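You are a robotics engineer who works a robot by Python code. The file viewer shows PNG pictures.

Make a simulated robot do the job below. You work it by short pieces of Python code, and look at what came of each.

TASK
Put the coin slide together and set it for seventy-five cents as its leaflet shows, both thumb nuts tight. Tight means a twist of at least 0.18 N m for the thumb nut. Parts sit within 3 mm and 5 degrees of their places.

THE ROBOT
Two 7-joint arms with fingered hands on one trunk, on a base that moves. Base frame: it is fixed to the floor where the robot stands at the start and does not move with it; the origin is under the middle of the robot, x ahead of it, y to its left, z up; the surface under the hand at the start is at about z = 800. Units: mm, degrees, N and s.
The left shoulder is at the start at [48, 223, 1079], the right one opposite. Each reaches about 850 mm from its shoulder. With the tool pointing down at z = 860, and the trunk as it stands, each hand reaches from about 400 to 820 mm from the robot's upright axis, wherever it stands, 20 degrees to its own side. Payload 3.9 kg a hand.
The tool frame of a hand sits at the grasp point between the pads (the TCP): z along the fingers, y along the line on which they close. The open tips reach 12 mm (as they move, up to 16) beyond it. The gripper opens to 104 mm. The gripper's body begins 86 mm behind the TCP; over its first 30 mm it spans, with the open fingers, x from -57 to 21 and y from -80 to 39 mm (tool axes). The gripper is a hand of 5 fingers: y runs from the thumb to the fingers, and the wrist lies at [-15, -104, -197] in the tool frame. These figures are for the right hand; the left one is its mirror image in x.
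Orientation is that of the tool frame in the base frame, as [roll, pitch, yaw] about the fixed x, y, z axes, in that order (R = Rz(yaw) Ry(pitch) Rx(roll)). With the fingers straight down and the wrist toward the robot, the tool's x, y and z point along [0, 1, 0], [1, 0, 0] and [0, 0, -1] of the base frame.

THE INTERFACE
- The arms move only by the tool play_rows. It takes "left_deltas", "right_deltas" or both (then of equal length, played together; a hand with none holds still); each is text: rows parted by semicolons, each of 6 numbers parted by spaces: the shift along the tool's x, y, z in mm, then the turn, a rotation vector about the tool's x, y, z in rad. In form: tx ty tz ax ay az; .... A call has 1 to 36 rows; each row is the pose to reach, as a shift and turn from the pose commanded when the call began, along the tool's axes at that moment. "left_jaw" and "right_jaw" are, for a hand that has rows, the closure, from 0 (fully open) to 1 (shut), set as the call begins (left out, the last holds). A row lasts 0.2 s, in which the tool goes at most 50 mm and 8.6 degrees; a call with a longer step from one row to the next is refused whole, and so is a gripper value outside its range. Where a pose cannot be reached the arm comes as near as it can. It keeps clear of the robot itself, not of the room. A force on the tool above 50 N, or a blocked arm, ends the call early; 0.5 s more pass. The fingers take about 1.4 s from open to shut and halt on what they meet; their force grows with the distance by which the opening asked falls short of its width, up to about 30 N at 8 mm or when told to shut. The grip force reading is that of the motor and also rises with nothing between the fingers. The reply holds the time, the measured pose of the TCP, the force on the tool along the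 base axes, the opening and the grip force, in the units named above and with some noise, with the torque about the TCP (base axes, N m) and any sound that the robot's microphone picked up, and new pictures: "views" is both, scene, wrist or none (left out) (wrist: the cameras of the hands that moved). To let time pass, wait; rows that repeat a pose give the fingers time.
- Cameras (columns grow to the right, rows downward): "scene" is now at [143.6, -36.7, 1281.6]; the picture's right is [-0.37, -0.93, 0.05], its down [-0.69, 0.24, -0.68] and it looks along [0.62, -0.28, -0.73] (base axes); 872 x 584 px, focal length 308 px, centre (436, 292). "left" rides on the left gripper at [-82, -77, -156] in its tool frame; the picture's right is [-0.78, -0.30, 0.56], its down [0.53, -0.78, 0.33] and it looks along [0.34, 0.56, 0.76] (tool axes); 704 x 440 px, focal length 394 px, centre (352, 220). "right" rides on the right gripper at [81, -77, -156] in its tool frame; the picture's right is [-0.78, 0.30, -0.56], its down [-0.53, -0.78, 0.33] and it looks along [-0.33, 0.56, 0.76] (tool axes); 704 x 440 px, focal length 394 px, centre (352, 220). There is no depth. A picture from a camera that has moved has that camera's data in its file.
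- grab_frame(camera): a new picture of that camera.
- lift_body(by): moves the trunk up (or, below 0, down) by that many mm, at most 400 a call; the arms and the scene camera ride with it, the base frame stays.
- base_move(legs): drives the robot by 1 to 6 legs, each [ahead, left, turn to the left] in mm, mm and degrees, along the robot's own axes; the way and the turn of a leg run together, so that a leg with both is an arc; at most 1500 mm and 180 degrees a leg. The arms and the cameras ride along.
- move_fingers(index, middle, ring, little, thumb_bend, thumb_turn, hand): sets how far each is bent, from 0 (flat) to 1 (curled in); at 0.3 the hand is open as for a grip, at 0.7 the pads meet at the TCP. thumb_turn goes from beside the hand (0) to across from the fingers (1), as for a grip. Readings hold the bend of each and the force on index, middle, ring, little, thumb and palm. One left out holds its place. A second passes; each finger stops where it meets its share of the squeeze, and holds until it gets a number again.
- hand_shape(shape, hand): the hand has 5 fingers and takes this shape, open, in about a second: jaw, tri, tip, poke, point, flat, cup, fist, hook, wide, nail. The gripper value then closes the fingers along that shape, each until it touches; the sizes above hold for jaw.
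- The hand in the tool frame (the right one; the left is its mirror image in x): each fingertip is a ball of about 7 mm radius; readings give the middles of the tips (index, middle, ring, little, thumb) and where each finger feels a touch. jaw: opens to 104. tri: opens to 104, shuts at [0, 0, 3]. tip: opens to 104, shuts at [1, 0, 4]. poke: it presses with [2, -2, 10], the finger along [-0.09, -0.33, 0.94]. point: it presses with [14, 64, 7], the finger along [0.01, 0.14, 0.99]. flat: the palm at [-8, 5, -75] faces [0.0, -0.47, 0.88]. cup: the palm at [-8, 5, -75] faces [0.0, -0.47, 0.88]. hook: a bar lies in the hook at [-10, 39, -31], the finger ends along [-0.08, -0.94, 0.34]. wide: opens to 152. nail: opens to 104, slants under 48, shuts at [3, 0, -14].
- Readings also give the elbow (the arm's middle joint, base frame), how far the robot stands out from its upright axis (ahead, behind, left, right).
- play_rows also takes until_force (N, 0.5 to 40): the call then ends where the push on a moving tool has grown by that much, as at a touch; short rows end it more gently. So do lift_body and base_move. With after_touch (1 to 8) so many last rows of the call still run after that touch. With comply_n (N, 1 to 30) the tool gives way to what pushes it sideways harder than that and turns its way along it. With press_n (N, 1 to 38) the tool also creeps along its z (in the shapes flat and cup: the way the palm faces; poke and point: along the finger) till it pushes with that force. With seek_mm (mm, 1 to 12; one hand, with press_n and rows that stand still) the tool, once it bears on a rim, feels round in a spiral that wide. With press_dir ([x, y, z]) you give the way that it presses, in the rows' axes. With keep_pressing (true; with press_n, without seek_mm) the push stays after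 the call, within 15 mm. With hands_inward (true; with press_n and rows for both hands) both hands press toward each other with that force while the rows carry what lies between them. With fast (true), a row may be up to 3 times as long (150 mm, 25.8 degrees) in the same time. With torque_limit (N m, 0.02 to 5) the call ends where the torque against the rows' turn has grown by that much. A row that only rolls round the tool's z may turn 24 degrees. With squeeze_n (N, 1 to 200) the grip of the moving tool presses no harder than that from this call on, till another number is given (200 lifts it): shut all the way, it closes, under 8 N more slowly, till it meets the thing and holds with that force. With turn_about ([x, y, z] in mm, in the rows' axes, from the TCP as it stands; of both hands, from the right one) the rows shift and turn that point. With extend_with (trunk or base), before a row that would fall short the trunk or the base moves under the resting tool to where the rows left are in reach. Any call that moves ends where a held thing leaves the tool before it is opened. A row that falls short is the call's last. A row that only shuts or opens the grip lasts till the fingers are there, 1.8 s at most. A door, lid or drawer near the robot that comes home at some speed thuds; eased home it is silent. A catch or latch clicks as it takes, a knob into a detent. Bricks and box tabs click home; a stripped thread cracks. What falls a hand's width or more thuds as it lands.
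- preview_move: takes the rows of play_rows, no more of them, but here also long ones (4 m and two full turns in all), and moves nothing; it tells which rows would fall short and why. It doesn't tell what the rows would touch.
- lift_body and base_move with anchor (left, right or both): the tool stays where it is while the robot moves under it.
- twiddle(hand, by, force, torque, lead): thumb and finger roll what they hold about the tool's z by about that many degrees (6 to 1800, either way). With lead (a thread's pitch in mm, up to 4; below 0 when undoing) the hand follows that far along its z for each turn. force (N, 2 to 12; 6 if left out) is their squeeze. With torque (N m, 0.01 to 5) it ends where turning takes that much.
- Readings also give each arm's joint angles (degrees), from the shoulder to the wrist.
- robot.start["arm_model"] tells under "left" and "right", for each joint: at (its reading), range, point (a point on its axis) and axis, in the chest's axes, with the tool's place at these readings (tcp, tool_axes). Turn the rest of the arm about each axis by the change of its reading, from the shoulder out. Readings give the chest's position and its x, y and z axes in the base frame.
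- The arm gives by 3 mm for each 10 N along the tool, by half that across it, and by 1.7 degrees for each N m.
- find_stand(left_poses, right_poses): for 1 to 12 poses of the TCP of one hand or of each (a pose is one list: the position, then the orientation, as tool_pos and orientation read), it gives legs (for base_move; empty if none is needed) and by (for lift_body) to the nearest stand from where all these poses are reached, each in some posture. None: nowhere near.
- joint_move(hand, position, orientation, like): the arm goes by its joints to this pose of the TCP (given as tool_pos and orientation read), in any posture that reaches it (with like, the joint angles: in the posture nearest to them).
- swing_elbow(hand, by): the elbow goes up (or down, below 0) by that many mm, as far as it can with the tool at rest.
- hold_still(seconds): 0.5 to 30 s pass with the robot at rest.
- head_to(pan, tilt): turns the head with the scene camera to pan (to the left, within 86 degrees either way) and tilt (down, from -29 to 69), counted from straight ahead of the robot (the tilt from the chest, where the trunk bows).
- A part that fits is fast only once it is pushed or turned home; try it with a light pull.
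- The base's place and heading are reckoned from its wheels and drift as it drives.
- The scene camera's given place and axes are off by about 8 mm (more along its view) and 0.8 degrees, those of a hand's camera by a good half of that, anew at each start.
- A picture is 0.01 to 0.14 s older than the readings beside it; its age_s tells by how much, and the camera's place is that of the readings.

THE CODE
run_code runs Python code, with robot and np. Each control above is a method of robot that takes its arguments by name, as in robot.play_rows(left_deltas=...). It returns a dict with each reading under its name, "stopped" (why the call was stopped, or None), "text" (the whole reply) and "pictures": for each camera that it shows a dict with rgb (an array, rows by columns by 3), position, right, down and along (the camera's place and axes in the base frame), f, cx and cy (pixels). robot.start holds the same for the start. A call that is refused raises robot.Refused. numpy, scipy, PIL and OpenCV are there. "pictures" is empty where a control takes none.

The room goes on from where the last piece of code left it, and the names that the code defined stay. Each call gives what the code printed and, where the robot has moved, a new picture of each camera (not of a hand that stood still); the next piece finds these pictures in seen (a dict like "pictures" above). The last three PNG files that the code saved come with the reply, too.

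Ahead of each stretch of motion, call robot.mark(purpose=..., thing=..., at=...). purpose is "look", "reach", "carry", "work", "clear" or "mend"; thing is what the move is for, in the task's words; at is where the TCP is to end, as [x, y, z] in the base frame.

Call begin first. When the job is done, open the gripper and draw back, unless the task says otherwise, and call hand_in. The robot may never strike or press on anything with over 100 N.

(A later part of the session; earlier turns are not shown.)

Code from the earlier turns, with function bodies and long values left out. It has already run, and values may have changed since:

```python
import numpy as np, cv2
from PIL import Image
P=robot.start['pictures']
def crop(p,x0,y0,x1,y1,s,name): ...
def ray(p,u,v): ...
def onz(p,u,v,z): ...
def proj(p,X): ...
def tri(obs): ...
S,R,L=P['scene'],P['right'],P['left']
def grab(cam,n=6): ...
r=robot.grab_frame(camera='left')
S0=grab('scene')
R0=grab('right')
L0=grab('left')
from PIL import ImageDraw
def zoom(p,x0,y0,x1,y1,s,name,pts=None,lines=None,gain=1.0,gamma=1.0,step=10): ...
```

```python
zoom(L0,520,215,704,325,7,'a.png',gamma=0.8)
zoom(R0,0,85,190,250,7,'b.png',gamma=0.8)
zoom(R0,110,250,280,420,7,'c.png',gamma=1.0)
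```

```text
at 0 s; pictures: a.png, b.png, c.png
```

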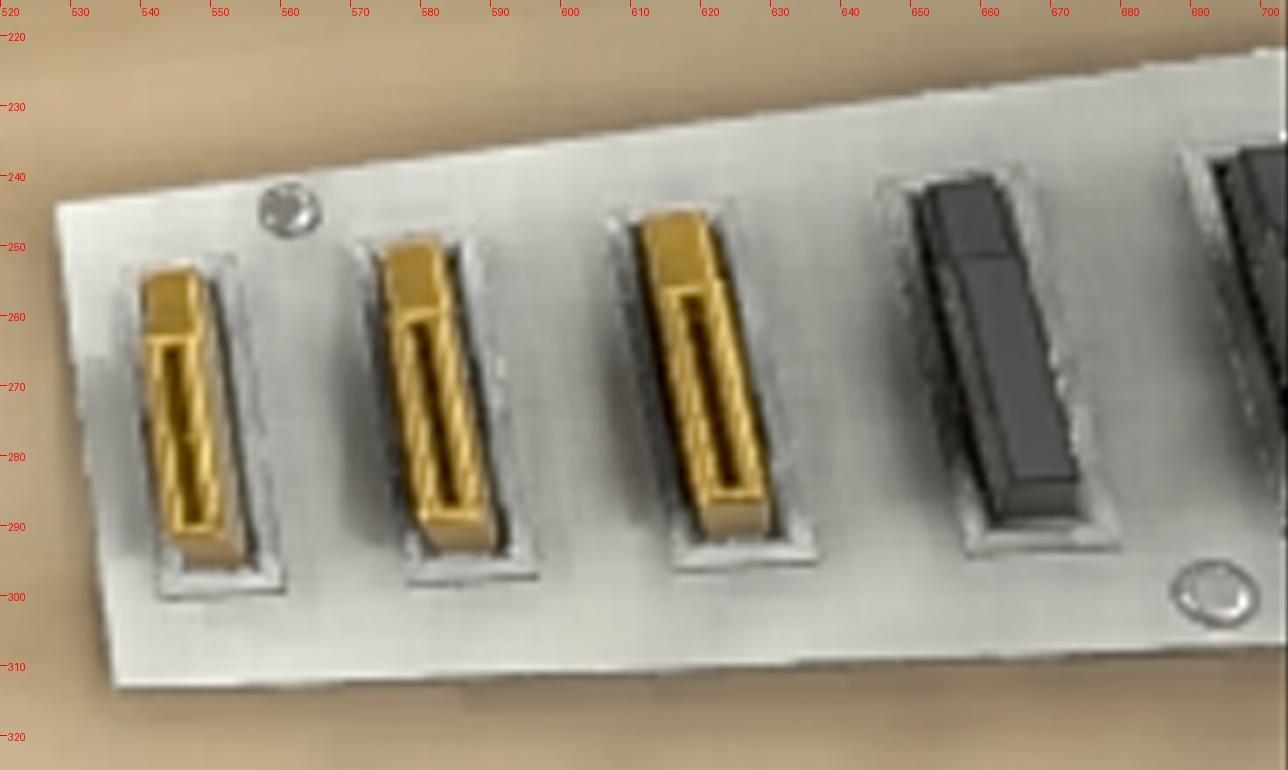

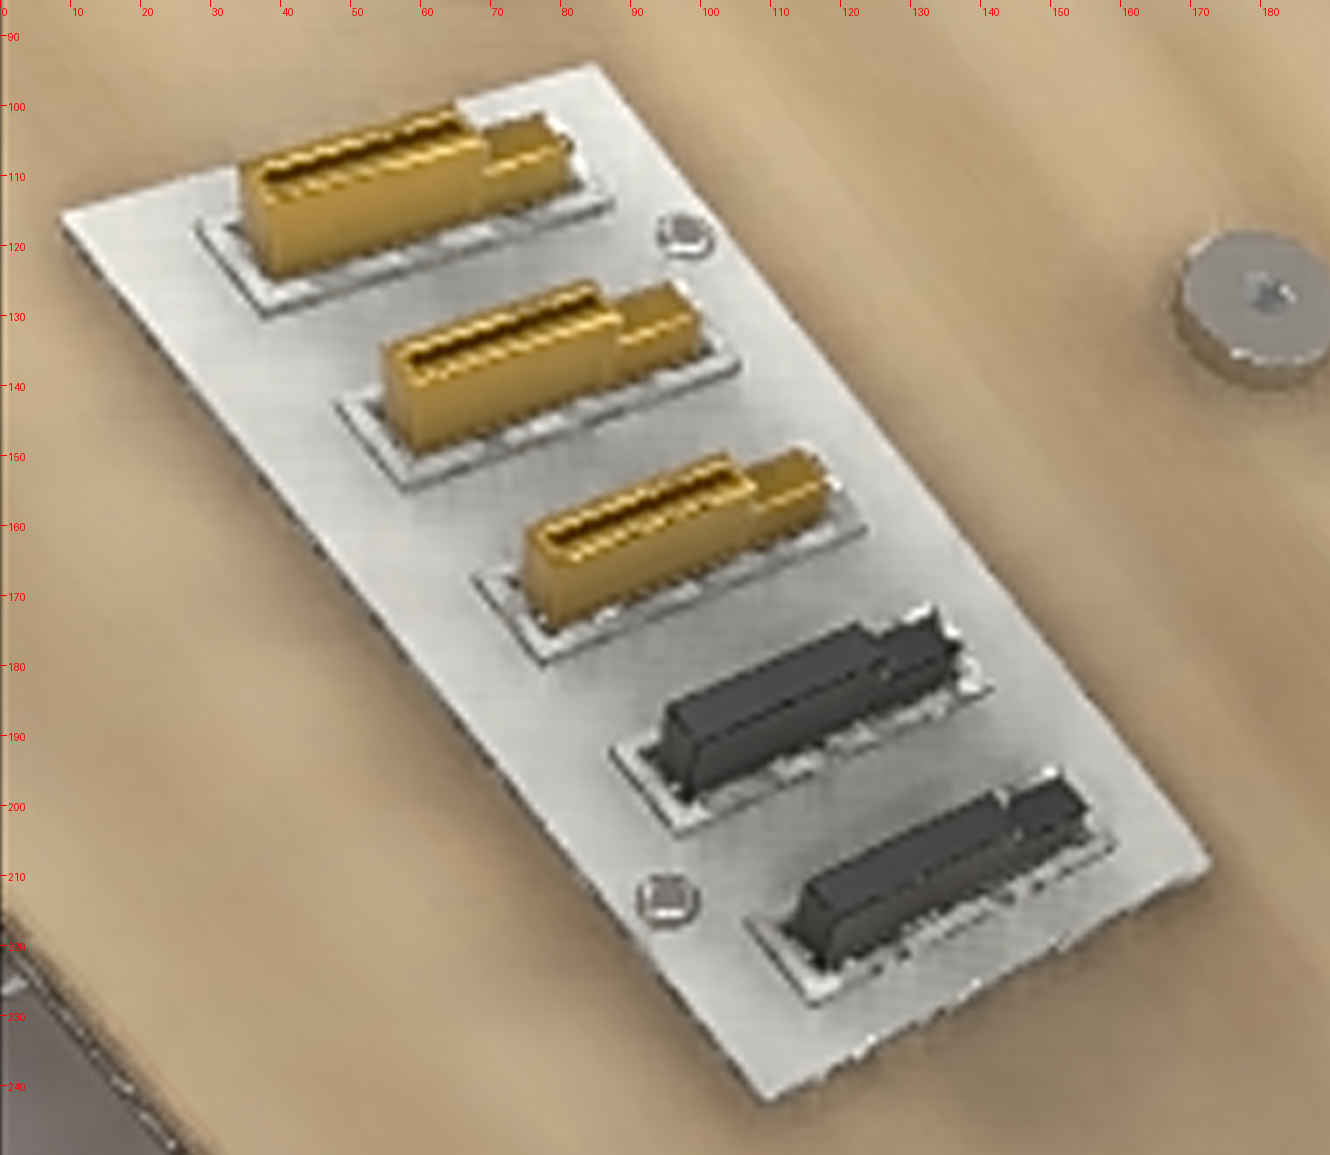

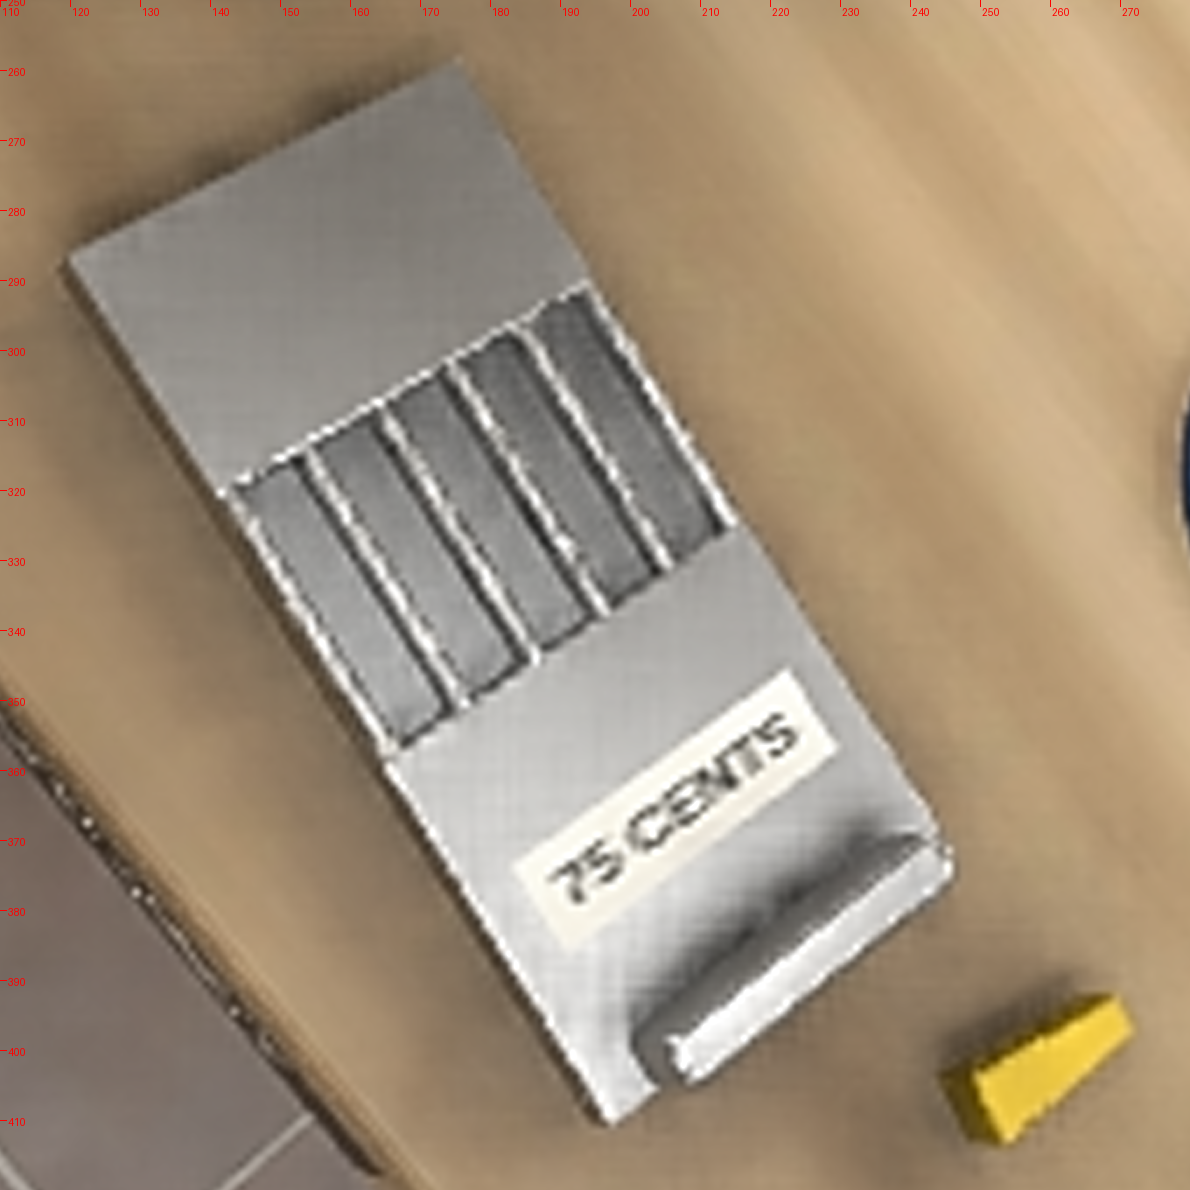

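```python
from scipy.optimize import least_squares
from scipy.spatial.transform import Rotation as Ro
def Z(x0,y0,s,d): return {k:(x0+v[0]/s,y0+v[1]/s) for k,v in d.items()}
OB={'L0':{},'R0':{},'S0':{}}
OB['L0'].update(Z(390,115,7,dict(sNL=(192,1007),sNR=(746,938),sFR=(675,128),sFL=(185,263),pNL=(157,1063),pNR=(815,988),pFR=(724,79),pFL=(151,243),rNL=(228,988),rNR=(648,933),rFR=(582,101),rFL=(218,213),rbNR=(670,955),stL=(84,316),stR=(566,182),poL=(145,378),poR=(610,257))))
OB['R0'].update(Z(0,0,7,dict(sNR=(455,484),sFR=(1303,290),pNR=(432,558),pFR=(1362,324),rNR=(390,367),rFR=(1278,186),rbNR=(395,424),stR=(1140,85),poR=(1113,197))))
OB['S0'].update(Z(290,230,8,dict(sNL=(115,513),sNR=(487,537),sFR=(607,152),sFL=(288,138),pNL=(73,538),pNR=(520,570),pFR=(648,146),stL=(220,78),stR=(534,98),hFL=(614,541),hFR=(1217,585),hNR=(1202,815),hNL=(554,772),hs1=(733,563),hs2=(1071,785),nut1=(938,366),rNL=(152,480),rNR=(432,497),rFL=(325,101))))
OB['L0'].update(Z(520,215,7,dict(hFL=(55,205),hNL=(115,686),hs1=(289,209),hs2=(1214,593),
 b1NL=(160,535),b1NR=(213,533),b1FL=(143,337),b1FR=(197,335),b2NL=(420,517),b2NR=(480,513),b2FL=(392,312),b2FR=(449,308),b3NL=(700,502),b3NR=(764,498),b3FL=(660,286),b3FR=(720,283),b4NL=(1007,480),b4NR=(1076,476),b4FL=(955,258),b4FR=(1020,254),
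 t1FL=(141,270),t1FR=(195,266),t2FL=(381,241),t2FR=(439,236),t3FL=(643,213),t3FR=(704,209))))
OB['R0'].update(Z(0,85,7,dict(hFL=(595,63),hNL=(60,215),hNR=(767,1100),hFR=(1212,862),hs1=(686,234),hs2=(667,898),nut1=(1263,295),
 b1NL=(240,165),b1NR=(272,205),b1FL=(457,100),b1FR=(487,143),b2NL=(383,347),b2NR=(414,387),b2FL=(592,279),b2FR=(622,320),b3NL=(524,527),b3NR=(555,567),b3FL=(726,453),b3FR=(756,490),b4NL=(665,705),b4NR=(695,743),b4FL=(860,622),b4FR=(890,660),
 t1FL=(543,113),t1FR=(572,152),t2FL=(673,280),t2FR=(702,317),t3FL=(803,446),t3FR=(831,483))))
OB['L0']['nut1']=(380+877/4,110+247/4)
zoom(S0,455,305,555,365,12,'a.png')
zoom(S0,220,295,300,335,12,'b.png')
zoom(L0,565,145,635,205,12,'c.png')
```

```text
at 0 s; pictures: a.png, b.png, c.png
```

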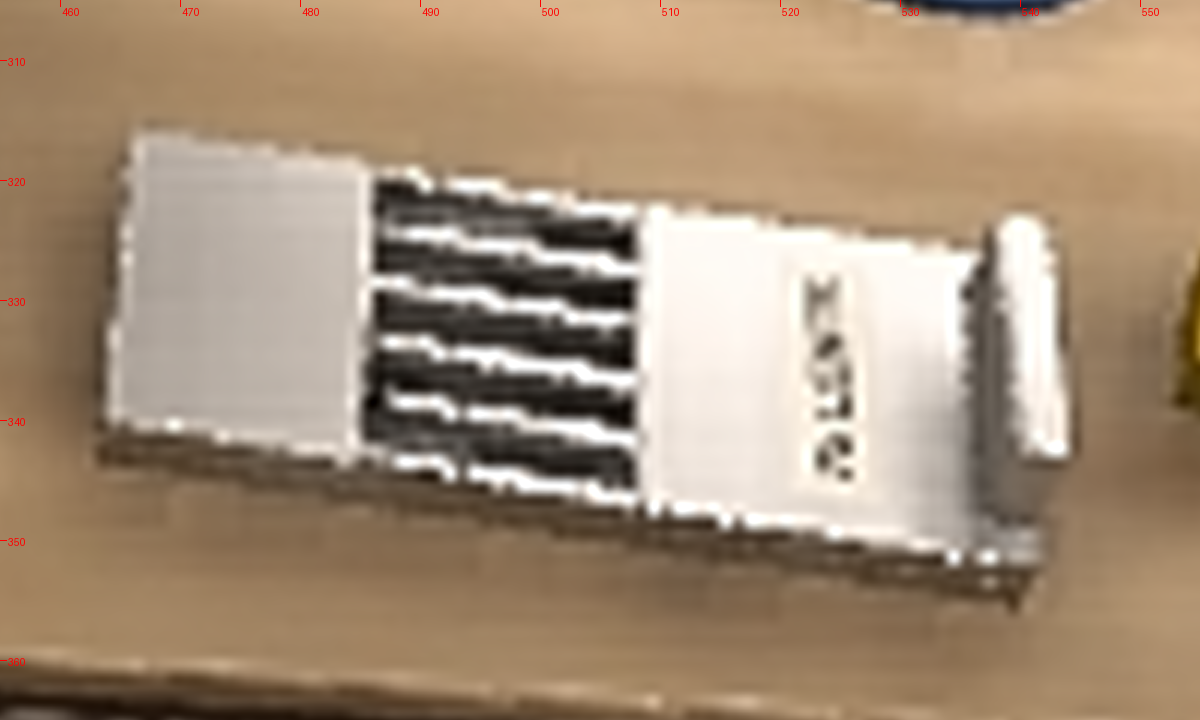

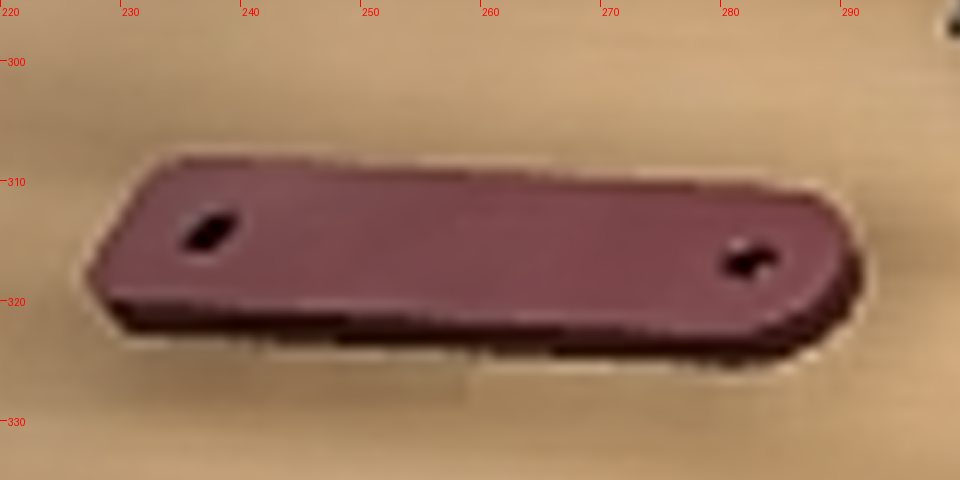

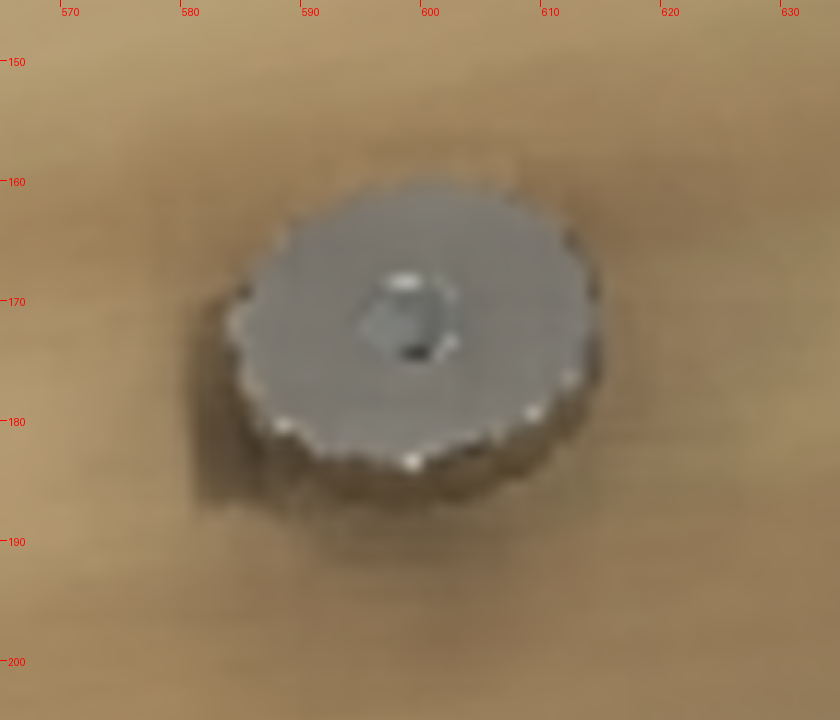

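```python
OB['R0'].update(Z(110,250,7,dict(dFL=(68,258),dFR=(460,58),dNL=(612,1125),dsFL=(220,492),dsFR=(590,283),dsNL=(388,762),dsNR=(738,525),dhL=(684,1062),dhR=(944,858))))
OB['S0'].update(Z(455,305,12,dict(dFL=(107,421),dFR=(135,132),dNL=(1040,563),dsFL=(358,455),dsFR=(368,163),dsNL=(640,503),dsNR=(642,203),dhL=(1048,452),dhR=(1018,218))))
OB['S0'].update(Z(220,295,12,dict(brL=(210,231),brR=(750,260))))
OB['L0'].update(Z(320,270,8,dict(brL=(190,361),brR=(661,332))))
OB['L0']['nut1']=(565+412/12,145+320/12)
IM={'S0':S0,'R0':R0,'L0':L0}; CAM={'S0':'scene','R0':'right','L0':'left'}
def corr(p,c):
    # c: 6 numbers in camera axes (mm, deg)
    A=np.stack([p['right'],p['down'],p['along']],1).astype(float)
    U,_,Vt=np.linalg.svd(A);A=U@Vt
    A2=A@Ro.from_rotvec(np.radians(c[3:6])).as_matrix()
    q=dict(p);q['position']=p['position']+A@c[:3];q['right'],q['down'],q['along']=A2.T
    return q
flat=[['sNL','sNR','sFR','sFL'],['pNL','pNR','pFR','pFL'],['rNL','rNR','rFR','rFL'],['stL','stR'],['poL','poR'],['hFL','hFR','hNL','hNR'],['hs1','hs2'],['brL','brR'],
 ['b%d%s'%(i,c) for i in (1,2,3,4) for c in ('NL','NR','FL','FR')],['t%d%s'%(i,c) for i in (1,2,3) for c in ('FL','FR')],['dFL','dFR','dNL','dsFL','dsFR','dsNL','dsNR'],['dhL','dhR']]
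def BA(OB,flat,extra=None,verbose=True,sig=0.5):
    names=sorted({k for o in OB.values() for k in o})
    zi={}
    for gi,g in enumerate(flat):
        for n in g: zi[n]=gi
    nz=len(flat)
    names=[n for n in names if n in zi or sum(n in o for o in OB.values())>1]
    for n in names:
        if n not in zi: zi[n]=nz;nz+=1
    X0=[]
    for n in names:
        k=[k for k in OB if n in OB[k]][0]; X0.append(onz(IM[k],*OB[k][n],810)[:2])
    x0=np.r_[np.zeros(18),np.ravel(X0),np.full(nz,810.)]
    cams=['scene','right','left']
    def unpack(x):
        C={c:x[6*i:6*i+6] for i,c in enumerate(cams)}
        xy=x[18:18+2*len(names)].reshape(-1,2);z=x[18+2*len(names):]
        return C,{n:np.r_[xy[i],z[zi[n]]] for i,n in enumerate(names)},z
    def f(x,det=False):
        C,X,z=unpack(x);r=[];D={}
        for k,o in OB.items():
            q=corr(IM[k],C[CAM[k]]);ns=[n for n in o if n in X]
            if not ns: continue
            e=(proj(q,np.array([X[n] for n in ns]))-np.array([o[n] for n in ns]))
            r.append(e.ravel()/sig);D[k]=dict(zip(ns,e))
        r.append(C['scene']/[5,5,8,.6,.6,.6]);r.append(C['right']/[3,3,4,.35,.35,.35]);r.append(C['left']/[3,3,4,.35,.35,.35])
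        r.append((z-810)/1000)
        if extra: r.append(extra(C,X))
        return D if det else np.concatenate(r)
    s=least_squares(f,x0,loss='soft_l1',f_scale=2)
    C,X,z=unpack(s.x);D=f(s.x,True)
    if verbose:
        for c in C: print(c,np.round(C[c],2).tolist())
        for k in D:
            e=np.array(list(D[k].values()));print(k,'rms',round(float(np.sqrt((e**2).mean())),2),{n:np.round(v,1).tolist() for n,v in D[k].items() if np.abs(v).max()>1.2})
    return C,X
C,X=BA(OB,flat)
ang=np.degrees(np.arctan2(*(X['sFR']+X['sFL']-X['sNR']-X['sNL'])[[1,0]]));print('housing heading',ang)
def Rz(a): return Ro.from_euler('z',a,degrees=True).as_matrix()
for n in X: print(n,X[n],Rz(-ang)@X[n])
```

```text
scene [-1.71, 1.21, 2.66, -0.29, -0.25, -0.15]
right [1.1, -0.18, 4.11, 0.02, -0.15, 0.24]
left [-1.01, 1.36, -3.55, 0.06, 0.1, -0.06]
L0 rms 0.16 {}
R0 rms 0.17 {}
S0 rms 0.24 {}
housing heading -24.387130585712757
b1FL [540.3 -76.6 829.3] [523.8 153.3 829.3]
b1FR [537.2 -82.8 829.3] [523.4 146.4 829.3]
b1NL [515.5 -65.  829.3] [496.4 153.7 829.3]
b1NR [512.8 -70.9 829.3] [496.3 147.2 829.3]
b2FL [ 527.7 -104.1  829.3] [523.6 123.1 829.3]
b2FR [ 524.8 -110.1  829.3] [523.5 116.4 829.3]
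b2NL [503.1 -92.5 829.3] [496.4 123.5 829.3]
b2NR [500.4 -98.5 829.3] [496.4 116.9 829.3]
b3FL [ 515.4 -131.2  829.3] [523.6  93.3 829.3]
b3FR [ 512.7 -137.   829.3] [523.5  86.9 829.3]
b3NL [ 490.6 -119.6  829.3] [496.2  93.6 829.3]
b3NR [ 487.9 -125.6  829.3] [496.2  87.1 829.3]
b4FL [ 503.1 -158.4  829.3] [523.6  63.5 829.3]
b4FR [ 500.4 -164.1  829.3] [523.6  57.1 829.3]
b4NL [ 478.5 -147.   829.3] [496.4  63.7 829.3]
b4NR [ 475.8 -152.8  829.3] [496.4  57.3 829.3]
brL [604.8 157.6 811.7] [485.7 393.2 811.7]
brR [571.2  80.6 811.7] [487.  309.3 811.7]
dFL [ 409.3 -216.7  813.3] [462.2 -28.4 813.3]
dFR [ 458.7 -244.9  813.3] [518.9 -33.7 813.3]
dNL [ 339.6 -337.   813.3] [ 448.5 -166.7  813.3]
dhL [ 348.4 -337.8  830.7] [ 456.8 -163.8  830.7]
dhR [ 384.7 -358.9  830.7] [ 498.5 -168.   830.7]
dsFL [ 390.8 -249.7  813.3] [459.  -66.  813.3]
dsFR [ 438.6 -277.6  813.3] [514.1 -71.8 813.3]
dsNL [ 369.1 -286.8  813.3] [ 454.6 -108.8  813.3]
dsNR [ 416.9 -314.2  813.3] [ 509.5 -114.1  813.3]
hFL [570.4 -76.5 807.7] [551.1 165.8 807.7]
hFR [ 508.1 -214.4  807.7] [551.3  14.5 807.7]
hNL [505.5 -47.6 807.7] [480.1 165.4 807.7]
hNR [ 443.7 -185.1  807.7] [480.6  14.6 807.7]
hs1 [ 552.6 -102.3  809.5] [545.5 135.  809.5]
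hs2 [ 461.5 -159.1  809.5] [486.   45.6 809.5]
nut1 [ 596.1 -169.8  816.8] [613.1  91.5 816.8]
pFL [767.1 -19.2 806.5] [706.6 299.2 806.5]
pFR [ 721.6 -119.6  806.5] [706.6 189.  806.5]
pNL [616.2  48.9 806.5] [541.  298.9 806.5]
pNR [570.7 -52.  806.5] [541.3 188.3 806.5]
poL [717.8 -11.2 836.3] [658.3 286.2 836.3]
poR [683.5 -87.1 836.3] [658.5 202.8 836.3]
rFL [750.4 -35.2 822.3] [698.  277.8 822.3]
rFR [722.9 -98.1 822.3] [698.9 209.1 822.3]
rNL [613.8  27.  822.3] [547.8 278.  822.3]
rNR [585.2 -36.4 822.3] [548.  208.5 822.3]
rbNR [586.6 -35.7 807. ] [549.  209.7 807. ]
sFL [757.1 -23.1 807.4] [699.  291.6 807.4]
sFR [ 718.7 -108.6  807.4] [699.4 197.9 807.4]
sNL [621.2  38.5 807.4] [549.9 291.6 807.4]
sNR [582.9 -47.  807.4] [550.3 197.9 807.4]
stL [715.9 -11.7 862.7] [656.8 284.9 862.7]
stR [682.  -87.6 862.7] [657.4 201.8 862.7]
t1FL [550.9 -81.6 821.4] [535.4 153.2 821.4]
t1FR [547.9 -87.8 821.4] [535.2 146.3 821.4]
t2FL [ 538.8 -108.8  821.4] [535.6 123.4 821.4]
t2FR [ 535.9 -114.9  821.4] [535.5 116.6 821.4]
t3FL [ 526.5 -136.   821.4] [535.6  93.5 821.4]
t3FR [ 523.5 -141.9  821.4] [535.4  86.9 821.4]
at 0 s; pictures: none, as the robot has not moved
```

```python
TH=ang
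def T(X): return np.asarray(X)@Rz(-TH).T
def B(X): return np.asarray(X,float)@Rz(TH).T
Sc,Rc,Lc=corr(S0,C['scene']),corr(R0,C['right']),corr(L0,C['left'])
def vert(p,xy,u,v):
    s=least_squares(lambda z:proj(p,[xy[0],xy[1],z[0]])-[u,v],[810.]);return round(float(s.x[0]),1),s.fun
print('slide bottom',vert(Sc,X['dFL'],455+100/12,305+462/12),vert(Sc,X['dNL'],455+1017/12,305+608/12))
print('pocket inner L0',[T(onz(Lc,390+u/7,115+v/7,z)) for z in (815,818) for u,v in [(250,237),(556,150),(612,905),(265,950)]])
print('pocket inner NR',T(tri([(Lc,390+612/7,115+905/7),(Rc,400/7,325/7)])[0]))
print('pocket inner FR',T(tri([(Lc,390+558/7,115+150/7),(Rc,1226/7,168/7)])[0]))
n2=onz(Rc,400+597/6,340+329/6,816.8);print('nut2',n2,T(n2))
print('dark',T(onz(Sc,540+418/5,190+190/5,812)))
def axis(p,b,t,zb=804):
    xb=onz(p,*b,zb);return T(xb),vert(p,xb,*t)
print('auger',axis(Sc,(540+555/5,190+490/5),(540+780/5,190+198/5)))
print('post',axis(Sc,(540+308/5,190+590/5),(540+603/5,190+145/5)),axis(Sc,(540+308/5,190+590/5),(540+515/5,190+280/5)))
print('cup',axis(Sc,(540+715/5,190+725/5),(540+853/5,190+595/5)))
for n,(u,v) in dict(tab_nl=(186,342),tab_nr=(736,379),tab_fr=(623,208),leaf_l=(264.5,232),leaf_r=(437,243),leaf2_l=(445,238),leaf2_r=(612,249)).items():
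    print(n,T(onz(Sc,u,v,804)))
for n,(u,v) in dict(legL=(320,452),legR=(557,469)).items(): print(n,T(onz(Sc,u,v,0)))
for z in (150,250,350): print('basefront',z,T(onz(Sc,430,520,z)))
# leaflet tops: assume same l as the bottom corner
for (u,v),l in [((446,103),T(onz(Sc,437,243,804))[1]),((455,100),T(onz(Sc,445,238,804))[1])]:
    print([T(onz(Sc,u,v,z)) for z in (950,1000,1050)],l)
print('leaf2 tl',T(tri([(Sc,455,100),(Rc,476,-3)])[0]))
zoom(R0,430,350,560,440,8,'a.png')
```

```text
slide bottom (802.1, array([-0.2, -0. ])) (801.0, array([-0.2, -0.1]))
pocket inner L0 [array([695.8, 274.7, 815. ]), array([696. , 216.6, 815. ]), array([555.7, 215.9, 815. ]), array([555.9, 274.6, 815. ]), array([693.8, 273.4, 818. ]), array([693.9, 215.8, 818. ]), array([554.7, 215. , 818. ]), array([554.9, 273.3, 818. ])]
pocket inner NR [552.5 213.4 823.8]
pocket inner FR [691.7 214.4 821.4]
nut2 [ 508.6 -748.9  816.8] [ 772.5 -472.1  816.8]
dark [ 855.1 -460.3  812. ]
auger (array([ 640.5, -447.5,  804. ]), (958.1, array([1.7, 1.4])))
post (array([ 571. , -315.9,  804. ]), (1018.0, array([1.9, 1.3]))) (array([ 571. , -315.9,  804. ]), (965.5, array([1.1, 0.8])))
cup (array([ 515.5, -457.1,  804. ]), (881.8, array([0.6, 0.6])))
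tab_nl [424.3 456.6 804. ]
tab_nr [ 426.7 -506.2  804. ]
tab_fr [ 970.6 -504.3  804. ]
leaf_l [743.  456.1 804. ]
leaf_r [746.7  33.6 804. ]
leaf2_l [768.8  14.6 804. ]
leaf2_r [ 771.1 -404.8  804. ]
legL [467.1 421.1   0. ]
legR [ 465.3 -471.3    0. ]
basefront 150 [268.   -1.3 150. ]
basefront 250 [257.3   1.2 250. ]
basefront 350 [246.5   3.8 350. ]
[array([1306.6,   38.2,  950. ]), array([1130.2,   36.5, 1000. ]), array([ 953.8,   34.9, 1050. ])] 33.5760256813682
[array([1345.2,    8.4,  950. ]), array([1162.9,   11.3, 1000. ]), array([ 980.7,   14.2, 1050. ])] 14.604153373677045
leaf2 tl [ 881.8   12.4 1069.2]
at 0 s; pictures: a.png
```

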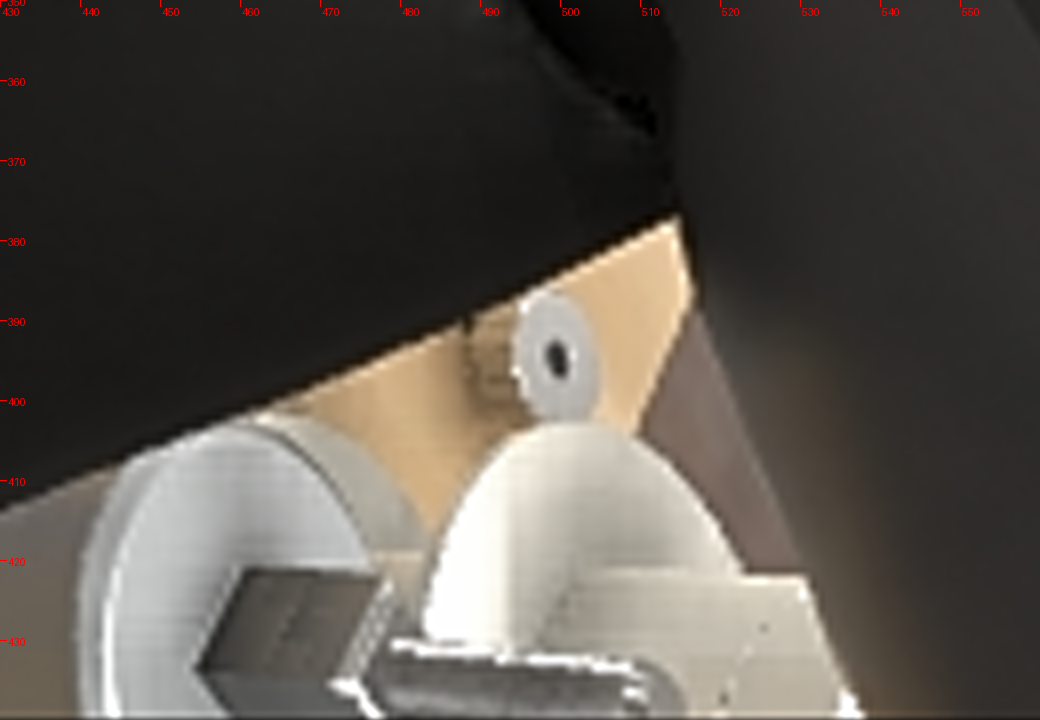

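```python
from scipy.spatial.transform import Slerp
ST={'r':robot.start}
def upd(r): ST['r']=r; return r
def pose(h,r=None):
    r=r or ST['r']; return np.array(r[h+'_tool_pos'],float),Ro.from_euler('xyz',r[h+'_orientation'],degrees=True).as_matrix()
def down(head):
    a=np.radians(head); y=np.array([np.cos(a),np.sin(a),0]); z=np.array([0,0,-1.]); return np.stack([np.cross(y,z),y,z],1)
def heading(Rm): return np.degrees(np.arctan2(Rm[1,1],Rm[0,1]))
def rows_txt(p0,R0,poses):
    out=[]
    for p,Rm in poses:
        t=R0.T@(np.asarray(p)-p0); w=Ro.from_matrix(R0.T@Rm).as_rotvec()
        out.append(' '.join('%.2f'%v for v in t)+' '+' '.join('%.5f'%v for v in w))
    return '; '.join(out)
def seg(a,b,mm=30,deg=7):
    (p0,R0),(p1,R1)=a,b
    w=Ro.from_matrix(R0.T@R1).as_rotvec()
    n=int(max(1,np.ceil(np.linalg.norm(np.asarray(p1)-p0)/mm),np.ceil(np.degrees(np.linalg.norm(w))/deg)))
    return [(p0+(np.asarray(p1)-p0)*i/n,R0@Ro.from_rotvec(w*i/n).as_matrix()) for i in range(1,n+1)]
def pv(h,poses):
    p0,R0_=pose(h)
    r=robot.preview_move(**{h+'_deltas':rows_txt(p0,R0_,poses)})
    return r['text']
sl_c=(X['dFR']+X['dNL'])/2; print(sl_c,T(sl_c))
v=X['dFL']-X['dNL']; sl_dir=np.degrees(np.arctan2(v[1],v[0])); print('slide dir',sl_dir)
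hc=(X['rNL']+X['rNR']+X['rFL']+X['rFR'])/4; print(hc)
def P3(p,z): return np.array([p[0],p[1],z],float)
print('L',pv('left',[(P3(sl_c,900),down(sl_dir-90)),(P3(sl_c,814),down(sl_dir-90)),(P3(sl_c,900),down(sl_dir-90)),(P3(hc,900),down(TH-90)),(P3(hc,830),down(TH-90))]))
print('R a',pv('right',[(P3(sl_c,900),down(sl_dir-90)),(P3(sl_c,814),down(sl_dir-90)),(P3(sl_c,900),down(sl_dir-90)),(P3(hc,900),down(TH-90)),(P3(hc,830),down(TH-90))]))
print('R b',pv('right',[(P3(sl_c,980),down(75)),(P3(sl_c,900),down(sl_dir+90)),(P3(sl_c,814),down(sl_dir+90)),(P3(sl_c,900),down(sl_dir+90)),(P3(hc,900),down(TH+90)),(P3(hc,830),down(TH+90))]))
```

```text
[ 399.1 -291.   813.3] [ 483.7 -100.2  813.3]
slide dir 59.918788672665514
[668.1 -35.7 822.3]
L left hand would fall short: row 4, 5 (row 4: the arm is stretched; short by 71.0 mm and 16.0 degrees; the last pose is in reach with the trunk moved by -200.0 mm; with extend_with the robot looks for a place from which the rows are in reach)
left fingertips at the last pose, as now bent (base frame): [[637.0, -86.0, 829.0], [652.0, -94.0, 828.0], [667.0, -102.0, 832.0], [682.0, -105.0, 851.0], [691.0, 18.0, 830.0]]
R a right hand would fall short: row 4, 5 (row 4: the arm would meet the other arm; short by 165.0 mm and 38.0 degrees; no clear posture reaches the last pose from here; it does with the base 71.0 mm ahead and 71.0 to the left and the trunk moved by -150.0; with extend_with the robot looks for a place from which the rows are in reach)
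right fingertips at the last pose, as now bent (base frame): [[649.0, -90.0, 829.0], [634.0, -83.0, 828.0], [618.0, -76.0, 832.0], [605.0, -68.0, 851.0], [692.0, 19.0, 830.0]]
R b right hand would fall short: row 1, 2, 3, 4, 5, 6 (row 1: joint 7 at its end (1 is at the shoulder); short by 53.0 mm and 36.0 degrees; another posture of the arm reaches the last pose; with extend_with the robot looks for a place from which the rows are in reach)
right fingertips at the last pose, as now bent (base frame): [[687.0, 21.0, 829.0], [702.0, 15.0, 828.0], [718.0, 8.0, 832.0], [731.0, 0.0, 851.0], [644.0, -88.0, 830.0]]
at 0 s; pictures: scene
```

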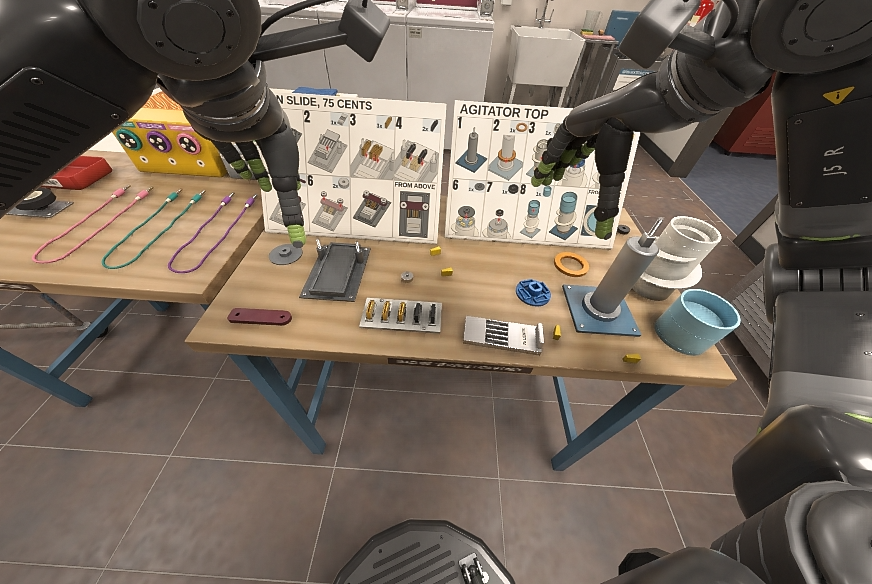

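```python
AM=robot.start['arm_model']
def fk(h,q,full=False):
    m=AM[h];Rr=np.eye(3);t=np.zeros(3);pts=[]
    for i in range(7):
        pt=np.array(m['point'][i]);ax=np.array(m['axis'][i]);ax=ax/np.linalg.norm(ax)
        pts.append(Rr@pt+t)
        a=np.radians(q[i]-m['at'][i]);K=np.array([[0,-ax[2],ax[1]],[ax[2],0,-ax[0]],[-ax[1],ax[0],0]])
        Ri=np.eye(3)+np.sin(a)*K+(1-np.cos(a))*K@K
        t=t+Rr@(pt-Ri@pt);Rr=Rr@Ri
    p=Rr@np.array(m['tcp'])+t;Rt=Rr@np.array(m['tool_axes']).T
    return (p,Rt,pts) if full else (p,Rt)
CH0=(np.array(robot.start['chest position']),np.array(robot.start['chest axes']).T)
def chest_at(a,l,hd,dz=0):
    # stand in table frame -> chest pose in base frame
    Rw=Rz(TH+hd); return B([a,l,0])+Rw@(CH0[0]+[0,0,dz]),Rw@CH0[1]
def ik(h,p,Rm,ch,q0):
    pc=ch[1].T@(np.asarray(p)-ch[0]);Rc_=ch[1].T@Rm
    rg=np.array(AM[h]['range']);mid=rg.mean(1);half=(rg[:,1]-rg[:,0])/2
    def f(q):
        a,b=fk(h,q);return np.r_[(a-pc),Ro.from_matrix(b.T@Rc_).as_rotvec()*200,(q-q0)*0.003,((q-mid)/half)**6*1.5]
    s=least_squares(f,np.clip(q0,rg[:,0]+.01,rg[:,1]-.01),bounds=(rg[:,0],rg[:,1]),max_nfev=60)
    e=f(s.x);pts=fk(h,s.x,True)[2]
    return s.x,np.linalg.norm(e[:6]),ch[1]@pts[3]+ch[0]
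for h in ('left','right'):
    p,Rm,pts=fk(h,robot.start[h+'_joint angles'],True);print(CH0[1]@p+CH0[0],CH0[1]@pts[3]+CH0[0],CH0[1]@pts[5]+CH0[0])
keysL=[('slide',P3(sl_c,814),sl_dir-90),('slide up',P3(sl_c,900),sl_dir-90),('hous up',P3(hc,900),TH-90),('hous',P3(hc,830),TH-90),('ins1',B([510,150,827]),TH),('slot',B([628,243,842]),TH),('ins5',B([510,30,827]),TH),('bridge',B([486,351,812]),TH),('br',B([658,243,842]),TH),('nut',B([613,91,812]),TH-30),('stud',B([658,286,865]),TH-30)]
for st in [(60,60,0,0),(90,60,0,0),(80,100,0,0),(70,100,10,0)]:
    ch=chest_at(*st);q=np.array(AM['left']['at']);print(st)
    for n,p,hd in keysL:
        q,e,el=ik('left',p,down(hd),ch,q);print('  ',n,np.round(q),round(e,1),np.round(T(el)))
```

```text
[ 492.7   -0.4 1076.2] [ 367.4  281.  1130.6] [ 388.3   14.6 1273.5]
[ 388.9 -308.5 1090.5] [ 200.8 -512.9 1066.6] [ 284.2 -323.2 1287.7]
(60, 60, 0, 0)
   slide [  94.   -8. -100.   95.   49.  -87.  101.] 0.0 [ 430.  220. 1059.]
   slide up [111.  -8. -98.  96.  65. -85. 102.] 0.0 [ 422.  220. 1152.]
   hous up [ 93.  41. -78.  72. 116. -78. -61.] 0.0 [ 369.  482. 1062.]
   hous [ 82.  40. -72.  71. 109. -76. -64.] 0.0 [ 365.  478. 1015.]
   ins1 [ 95.  37. -98. 125.  45. -84.  93.] 0.0 [ 381.  465. 1063.]
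   slot [ 91.  46. -89. 104.  52. -70.  65.] 0.0 [ 349.  505. 1052.]
   ins5 [ 102.   13. -105.  112.   52.  -84.  106.] 0.0 [ 431.  337. 1101.]
   bridge [ 82.  78. -89. 132.  44. -63.  66.] 0.0 [ 194.  599. 1057.]
   br [ 89.  43. -85.  97.  52. -69.  60.] 0.0 [ 360.  491. 1043.]
   nut [ 83.  29. -83.  97.  53. -62.  43.] 0.0 [ 394.  427. 1008.]
   stud [ 83.  50. -73.  91.  75. -60.  10.] 0.0 [ 327.  523. 1031.]
(90, 60, 0, 0)
   slide [  96.   -9. -101.   99.   51.  -89.  107.] 0.0 [ 458.  213. 1067.]
   slide up [113.  -9. -99. 101.  67. -86. 107.] 0.0 [ 448.  213. 1163.]
   hous up [ 93.  46. -80.  81. 117. -75. -57.] 0.0 [ 381.  504. 1065.]
   hous [ 81.  45. -72.  81. 109. -73. -60.] 0.0 [ 376.  500. 1014.]
   ins1 [  97.   37. -102.  131.   45.  -86.   99.] 0.0 [ 412.  464. 1074.]
   slot [ 92.  49. -91. 111.  50. -71.  69.] 0.0 [ 367.  517. 1057.]
   ins5 [ 105.   11. -107.  117.   53.  -85.  112.] 0.0 [ 461.  329. 1114.]
   bridge [ 81.  82. -90. 138.  42. -63.  68.] 0.0 [ 202.  605. 1061.]
   br [ 89.  46. -86. 104.  51. -71.  64.] 0.0 [ 378.  505. 1046.]
   nut [ 83.  32. -85. 104.  51. -64.  48.] 0.0 [ 419.  438. 1010.]
   stud [ 84.  55. -75.  98.  74. -59.  14.] 0.0 [ 339.  540. 1037.]
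(80, 100, 0, 0)
   slide [ 91. -15. -97.  89.  47. -91. 100.] 0.0 [ 438.  221. 1040.]
   slide up [109. -15. -96.  91.  64. -88. 102.] 0.0 [ 435.  221. 1138.]
   hous up [ 94.  40. -81.  79. 116. -73. -54.] 0.0 [ 391.  520. 1068.]
   hous [ 81.  39. -73.  79. 107. -72. -57.] 0.0 [ 386.  515. 1012.]
   ins1 [  99.   28. -104.  126.   47.  -86.  103.] 0.0 [ 426.  461. 1085.]
   slot [ 94.  42. -93. 108.  50. -73.  73.] 0.0 [ 385.  527. 1062.]
   ins5 [ 104.    5. -106.  109.   55.  -85.  111.] 0.0 [ 455.  331. 1111.]
   bridge [ 83.  73. -91. 138.  40. -70.  74.] 0.0 [ 240.  631. 1050.]
   br [ 91.  39. -88. 101.  50. -72.  68.] 0.0 [ 393.  515. 1048.]
   nut [ 84.  24. -86.  99.  50. -65.  50.] 0.0 [ 427.  441. 1011.]
   stud [ 85.  49. -76.  97.  71. -60.  19.] 0.0 [ 354.  557. 1035.]
(70, 100, 10, 0)
   slide [ 81. -23. -90.  81.  37. -91.  86.] 3.6 [381. 233. 995.]
   slide up [102. -23. -90.  83.  57. -88.  91.] 4.8 [ 393.  235. 1102.]
   hous up [ 92.  21. -75.  62. 112. -80. -61.] 0.0 [ 369.  480. 1055.]
   hous [ 84.  20. -74.  61. 107. -76. -64.] 0.0 [ 364.  477. 1014.]
   ins1 [ 96.  18. -99. 116.  47. -83.  94.] 0.0 [ 378.  463. 1069.]
   slot [ 92.  27. -90.  96.  52. -70.  66.] 0.0 [ 352.  508. 1053.]
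   ins5 [  98.   -4. -100.  100.   51.  -84.   99.] 0.0 [ 407.  343. 1078.]
   bridge [ 85.  57. -90. 128.  43. -70.  69.] 0.0 [ 220.  621. 1036.]
   br [ 90.  23. -86.  88.  52. -70.  60.] 0.0 [ 361.  492. 1040.]
   nut [ 84.  10. -85.  86.  54. -62.  41.] 0.0 [ 384.  422. 1006.]
   stud [ 86.  31. -75.  83.  72. -61.  12.] 0.0 [ 333.  530. 1028.]
at 0 s; pictures: none, as the robot has not moved
```

```python
goal=B([70,55,0]);turn=TH-0.2
leg=Rz(-(0.2+turn/2))@(goal-np.array([-0.7,0.6,0]))
print(goal,leg,turn)
hp=Rz(TH)@np.array([494.5,-1.7,1073.4])+goal
robot.mark(purpose='reach',thing='slide of the coin slide',at=[float(v) for v in hp])
r=upd(robot.base_move(legs=[[float(leg[0]),float(leg[1]),float(turn)]]))
print(r['text'])
```

```text
[86.5 21.2  0. ] [80.9 38.4  0. ] -24.587130585712757
time_s: 2.1
left_tool_pos: [533.2, -185.8, 1072.6]
left_orientation: [-179.8, -0.1, 65.7]
left_wrist_force: [0.6, 0.4, -0.4]
left_ft_torque: [-0.04, 0.03, 0.0]
left_gripper_width: 103.5
left_gripper_force: 0.1
left_shape: jaw
left_bend: [0.3, 0.3, 0.3, 0.3, 0.3, 0.97]
left_finger forces: [0.0, 0.1, 0.0, 0.0, 0.0, 0.0]
left_fingertips: [[-6.1, 58.0, 2.8], [10.8, 58.9, 3.7], [27.8, 60.3, 0.2], [42.7, 56.3, -19.6], [-0.1, -58.6, 2.2]]
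left_joint angles: [104.9, 13.2, -62.6, 98.0, 62.2, -111.4, 72.4]
left_elbow: [535.8, 126.7, 1128.6]
right_tool_pos: [312.0, -423.8, 1087.7]
right_orientation: [-179.9, 0.0, 65.7]
right_wrist_force: [0.3, 0.3, -0.1]
right_ft_torque: [0.06, 0.02, -0.04]
right_gripper_width: 103.7
right_gripper_force: 0.0
right_shape: jaw
right_bend: [0.3, 0.3, 0.3, 0.3, 0.3, 0.97]
right_finger forces: [0.1, 0.1, 0.0, 0.0, 0.0, 0.1]
right_fingertips: [[6.4, 57.2, 3.5], [-11.2, 58.9, 4.2], [-28.1, 59.5, 0.0], [-43.7, 57.1, -19.1], [0.1, -59.7, 1.8]]
right_joint angles: [85.9, 63.8, -26.6, 124.3, -97.0, 115.2, -132.3]
right_elbow: [55.3, -532.1, 1063.8]
trunk travel left (down, up): [-200.0, 191.0]
robot x, y, heading: [84.9, 20.9, -24.7]
stands out: [571.0, 414.0, 346.0, 594.0]
chest position: [92.8, 15.5, 1082.9]
chest axes: [[0.9032, -0.4081, -0.1333], [0.4119, 0.9112, 0.0014], [0.1209, -0.0562, 0.9911]]
head pan, tilt: [-21.9, 40.0]
at 2 s; pictures: scene, right, left
```

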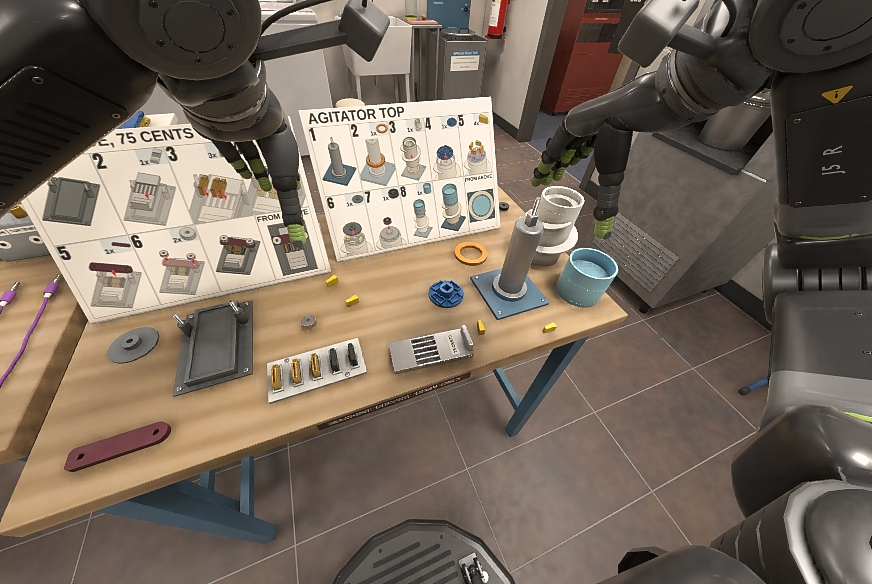

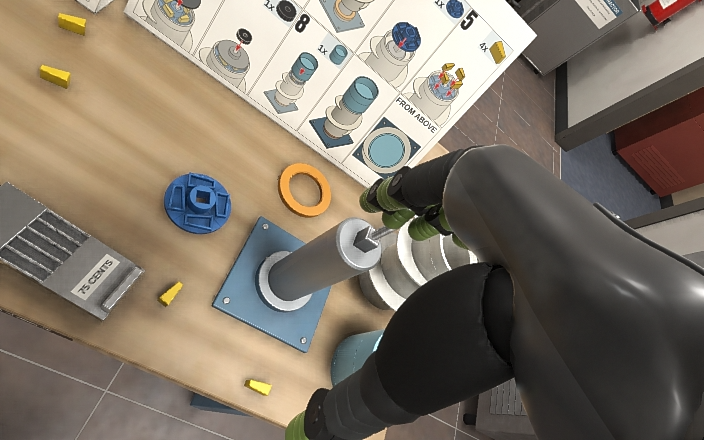

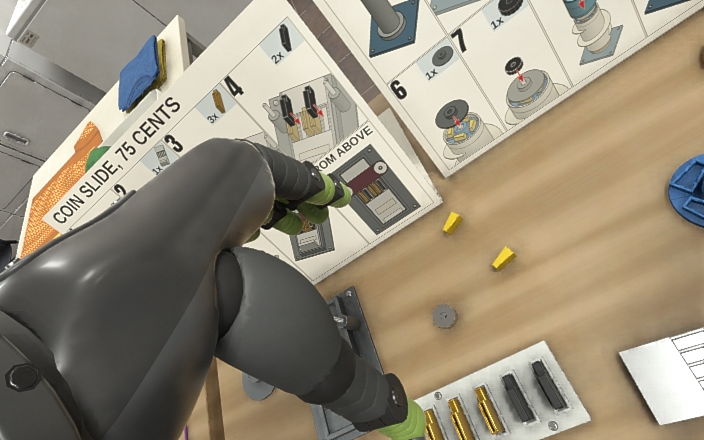

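```python
S1=grab('scene');R1=grab('right');L1=grab('left')
IM.update(S1=S1,R1=R1,L1=L1);CAM.update(S1='scene',R1='right',L1='left')
def ov(k,x0,y0,x1,y1,s,name,names=None,**kw):
    q=corr(IM[k],C[CAM[k]]);ns=names or list(X)
    zoom(IM[k],x0,y0,x1,y1,s,name,pts=proj(q,np.array([X[n] for n in ns])),**kw)
ov('S1',160,290,380,410,6,'a.png',gamma=0.8)
ov('L1',410,290,704,440,4.5,'b.png')
crop(S1,20,120,330,325,4.4,'c.png')
```

```text
at 2 s; pictures: a.png, b.png, c.png
```

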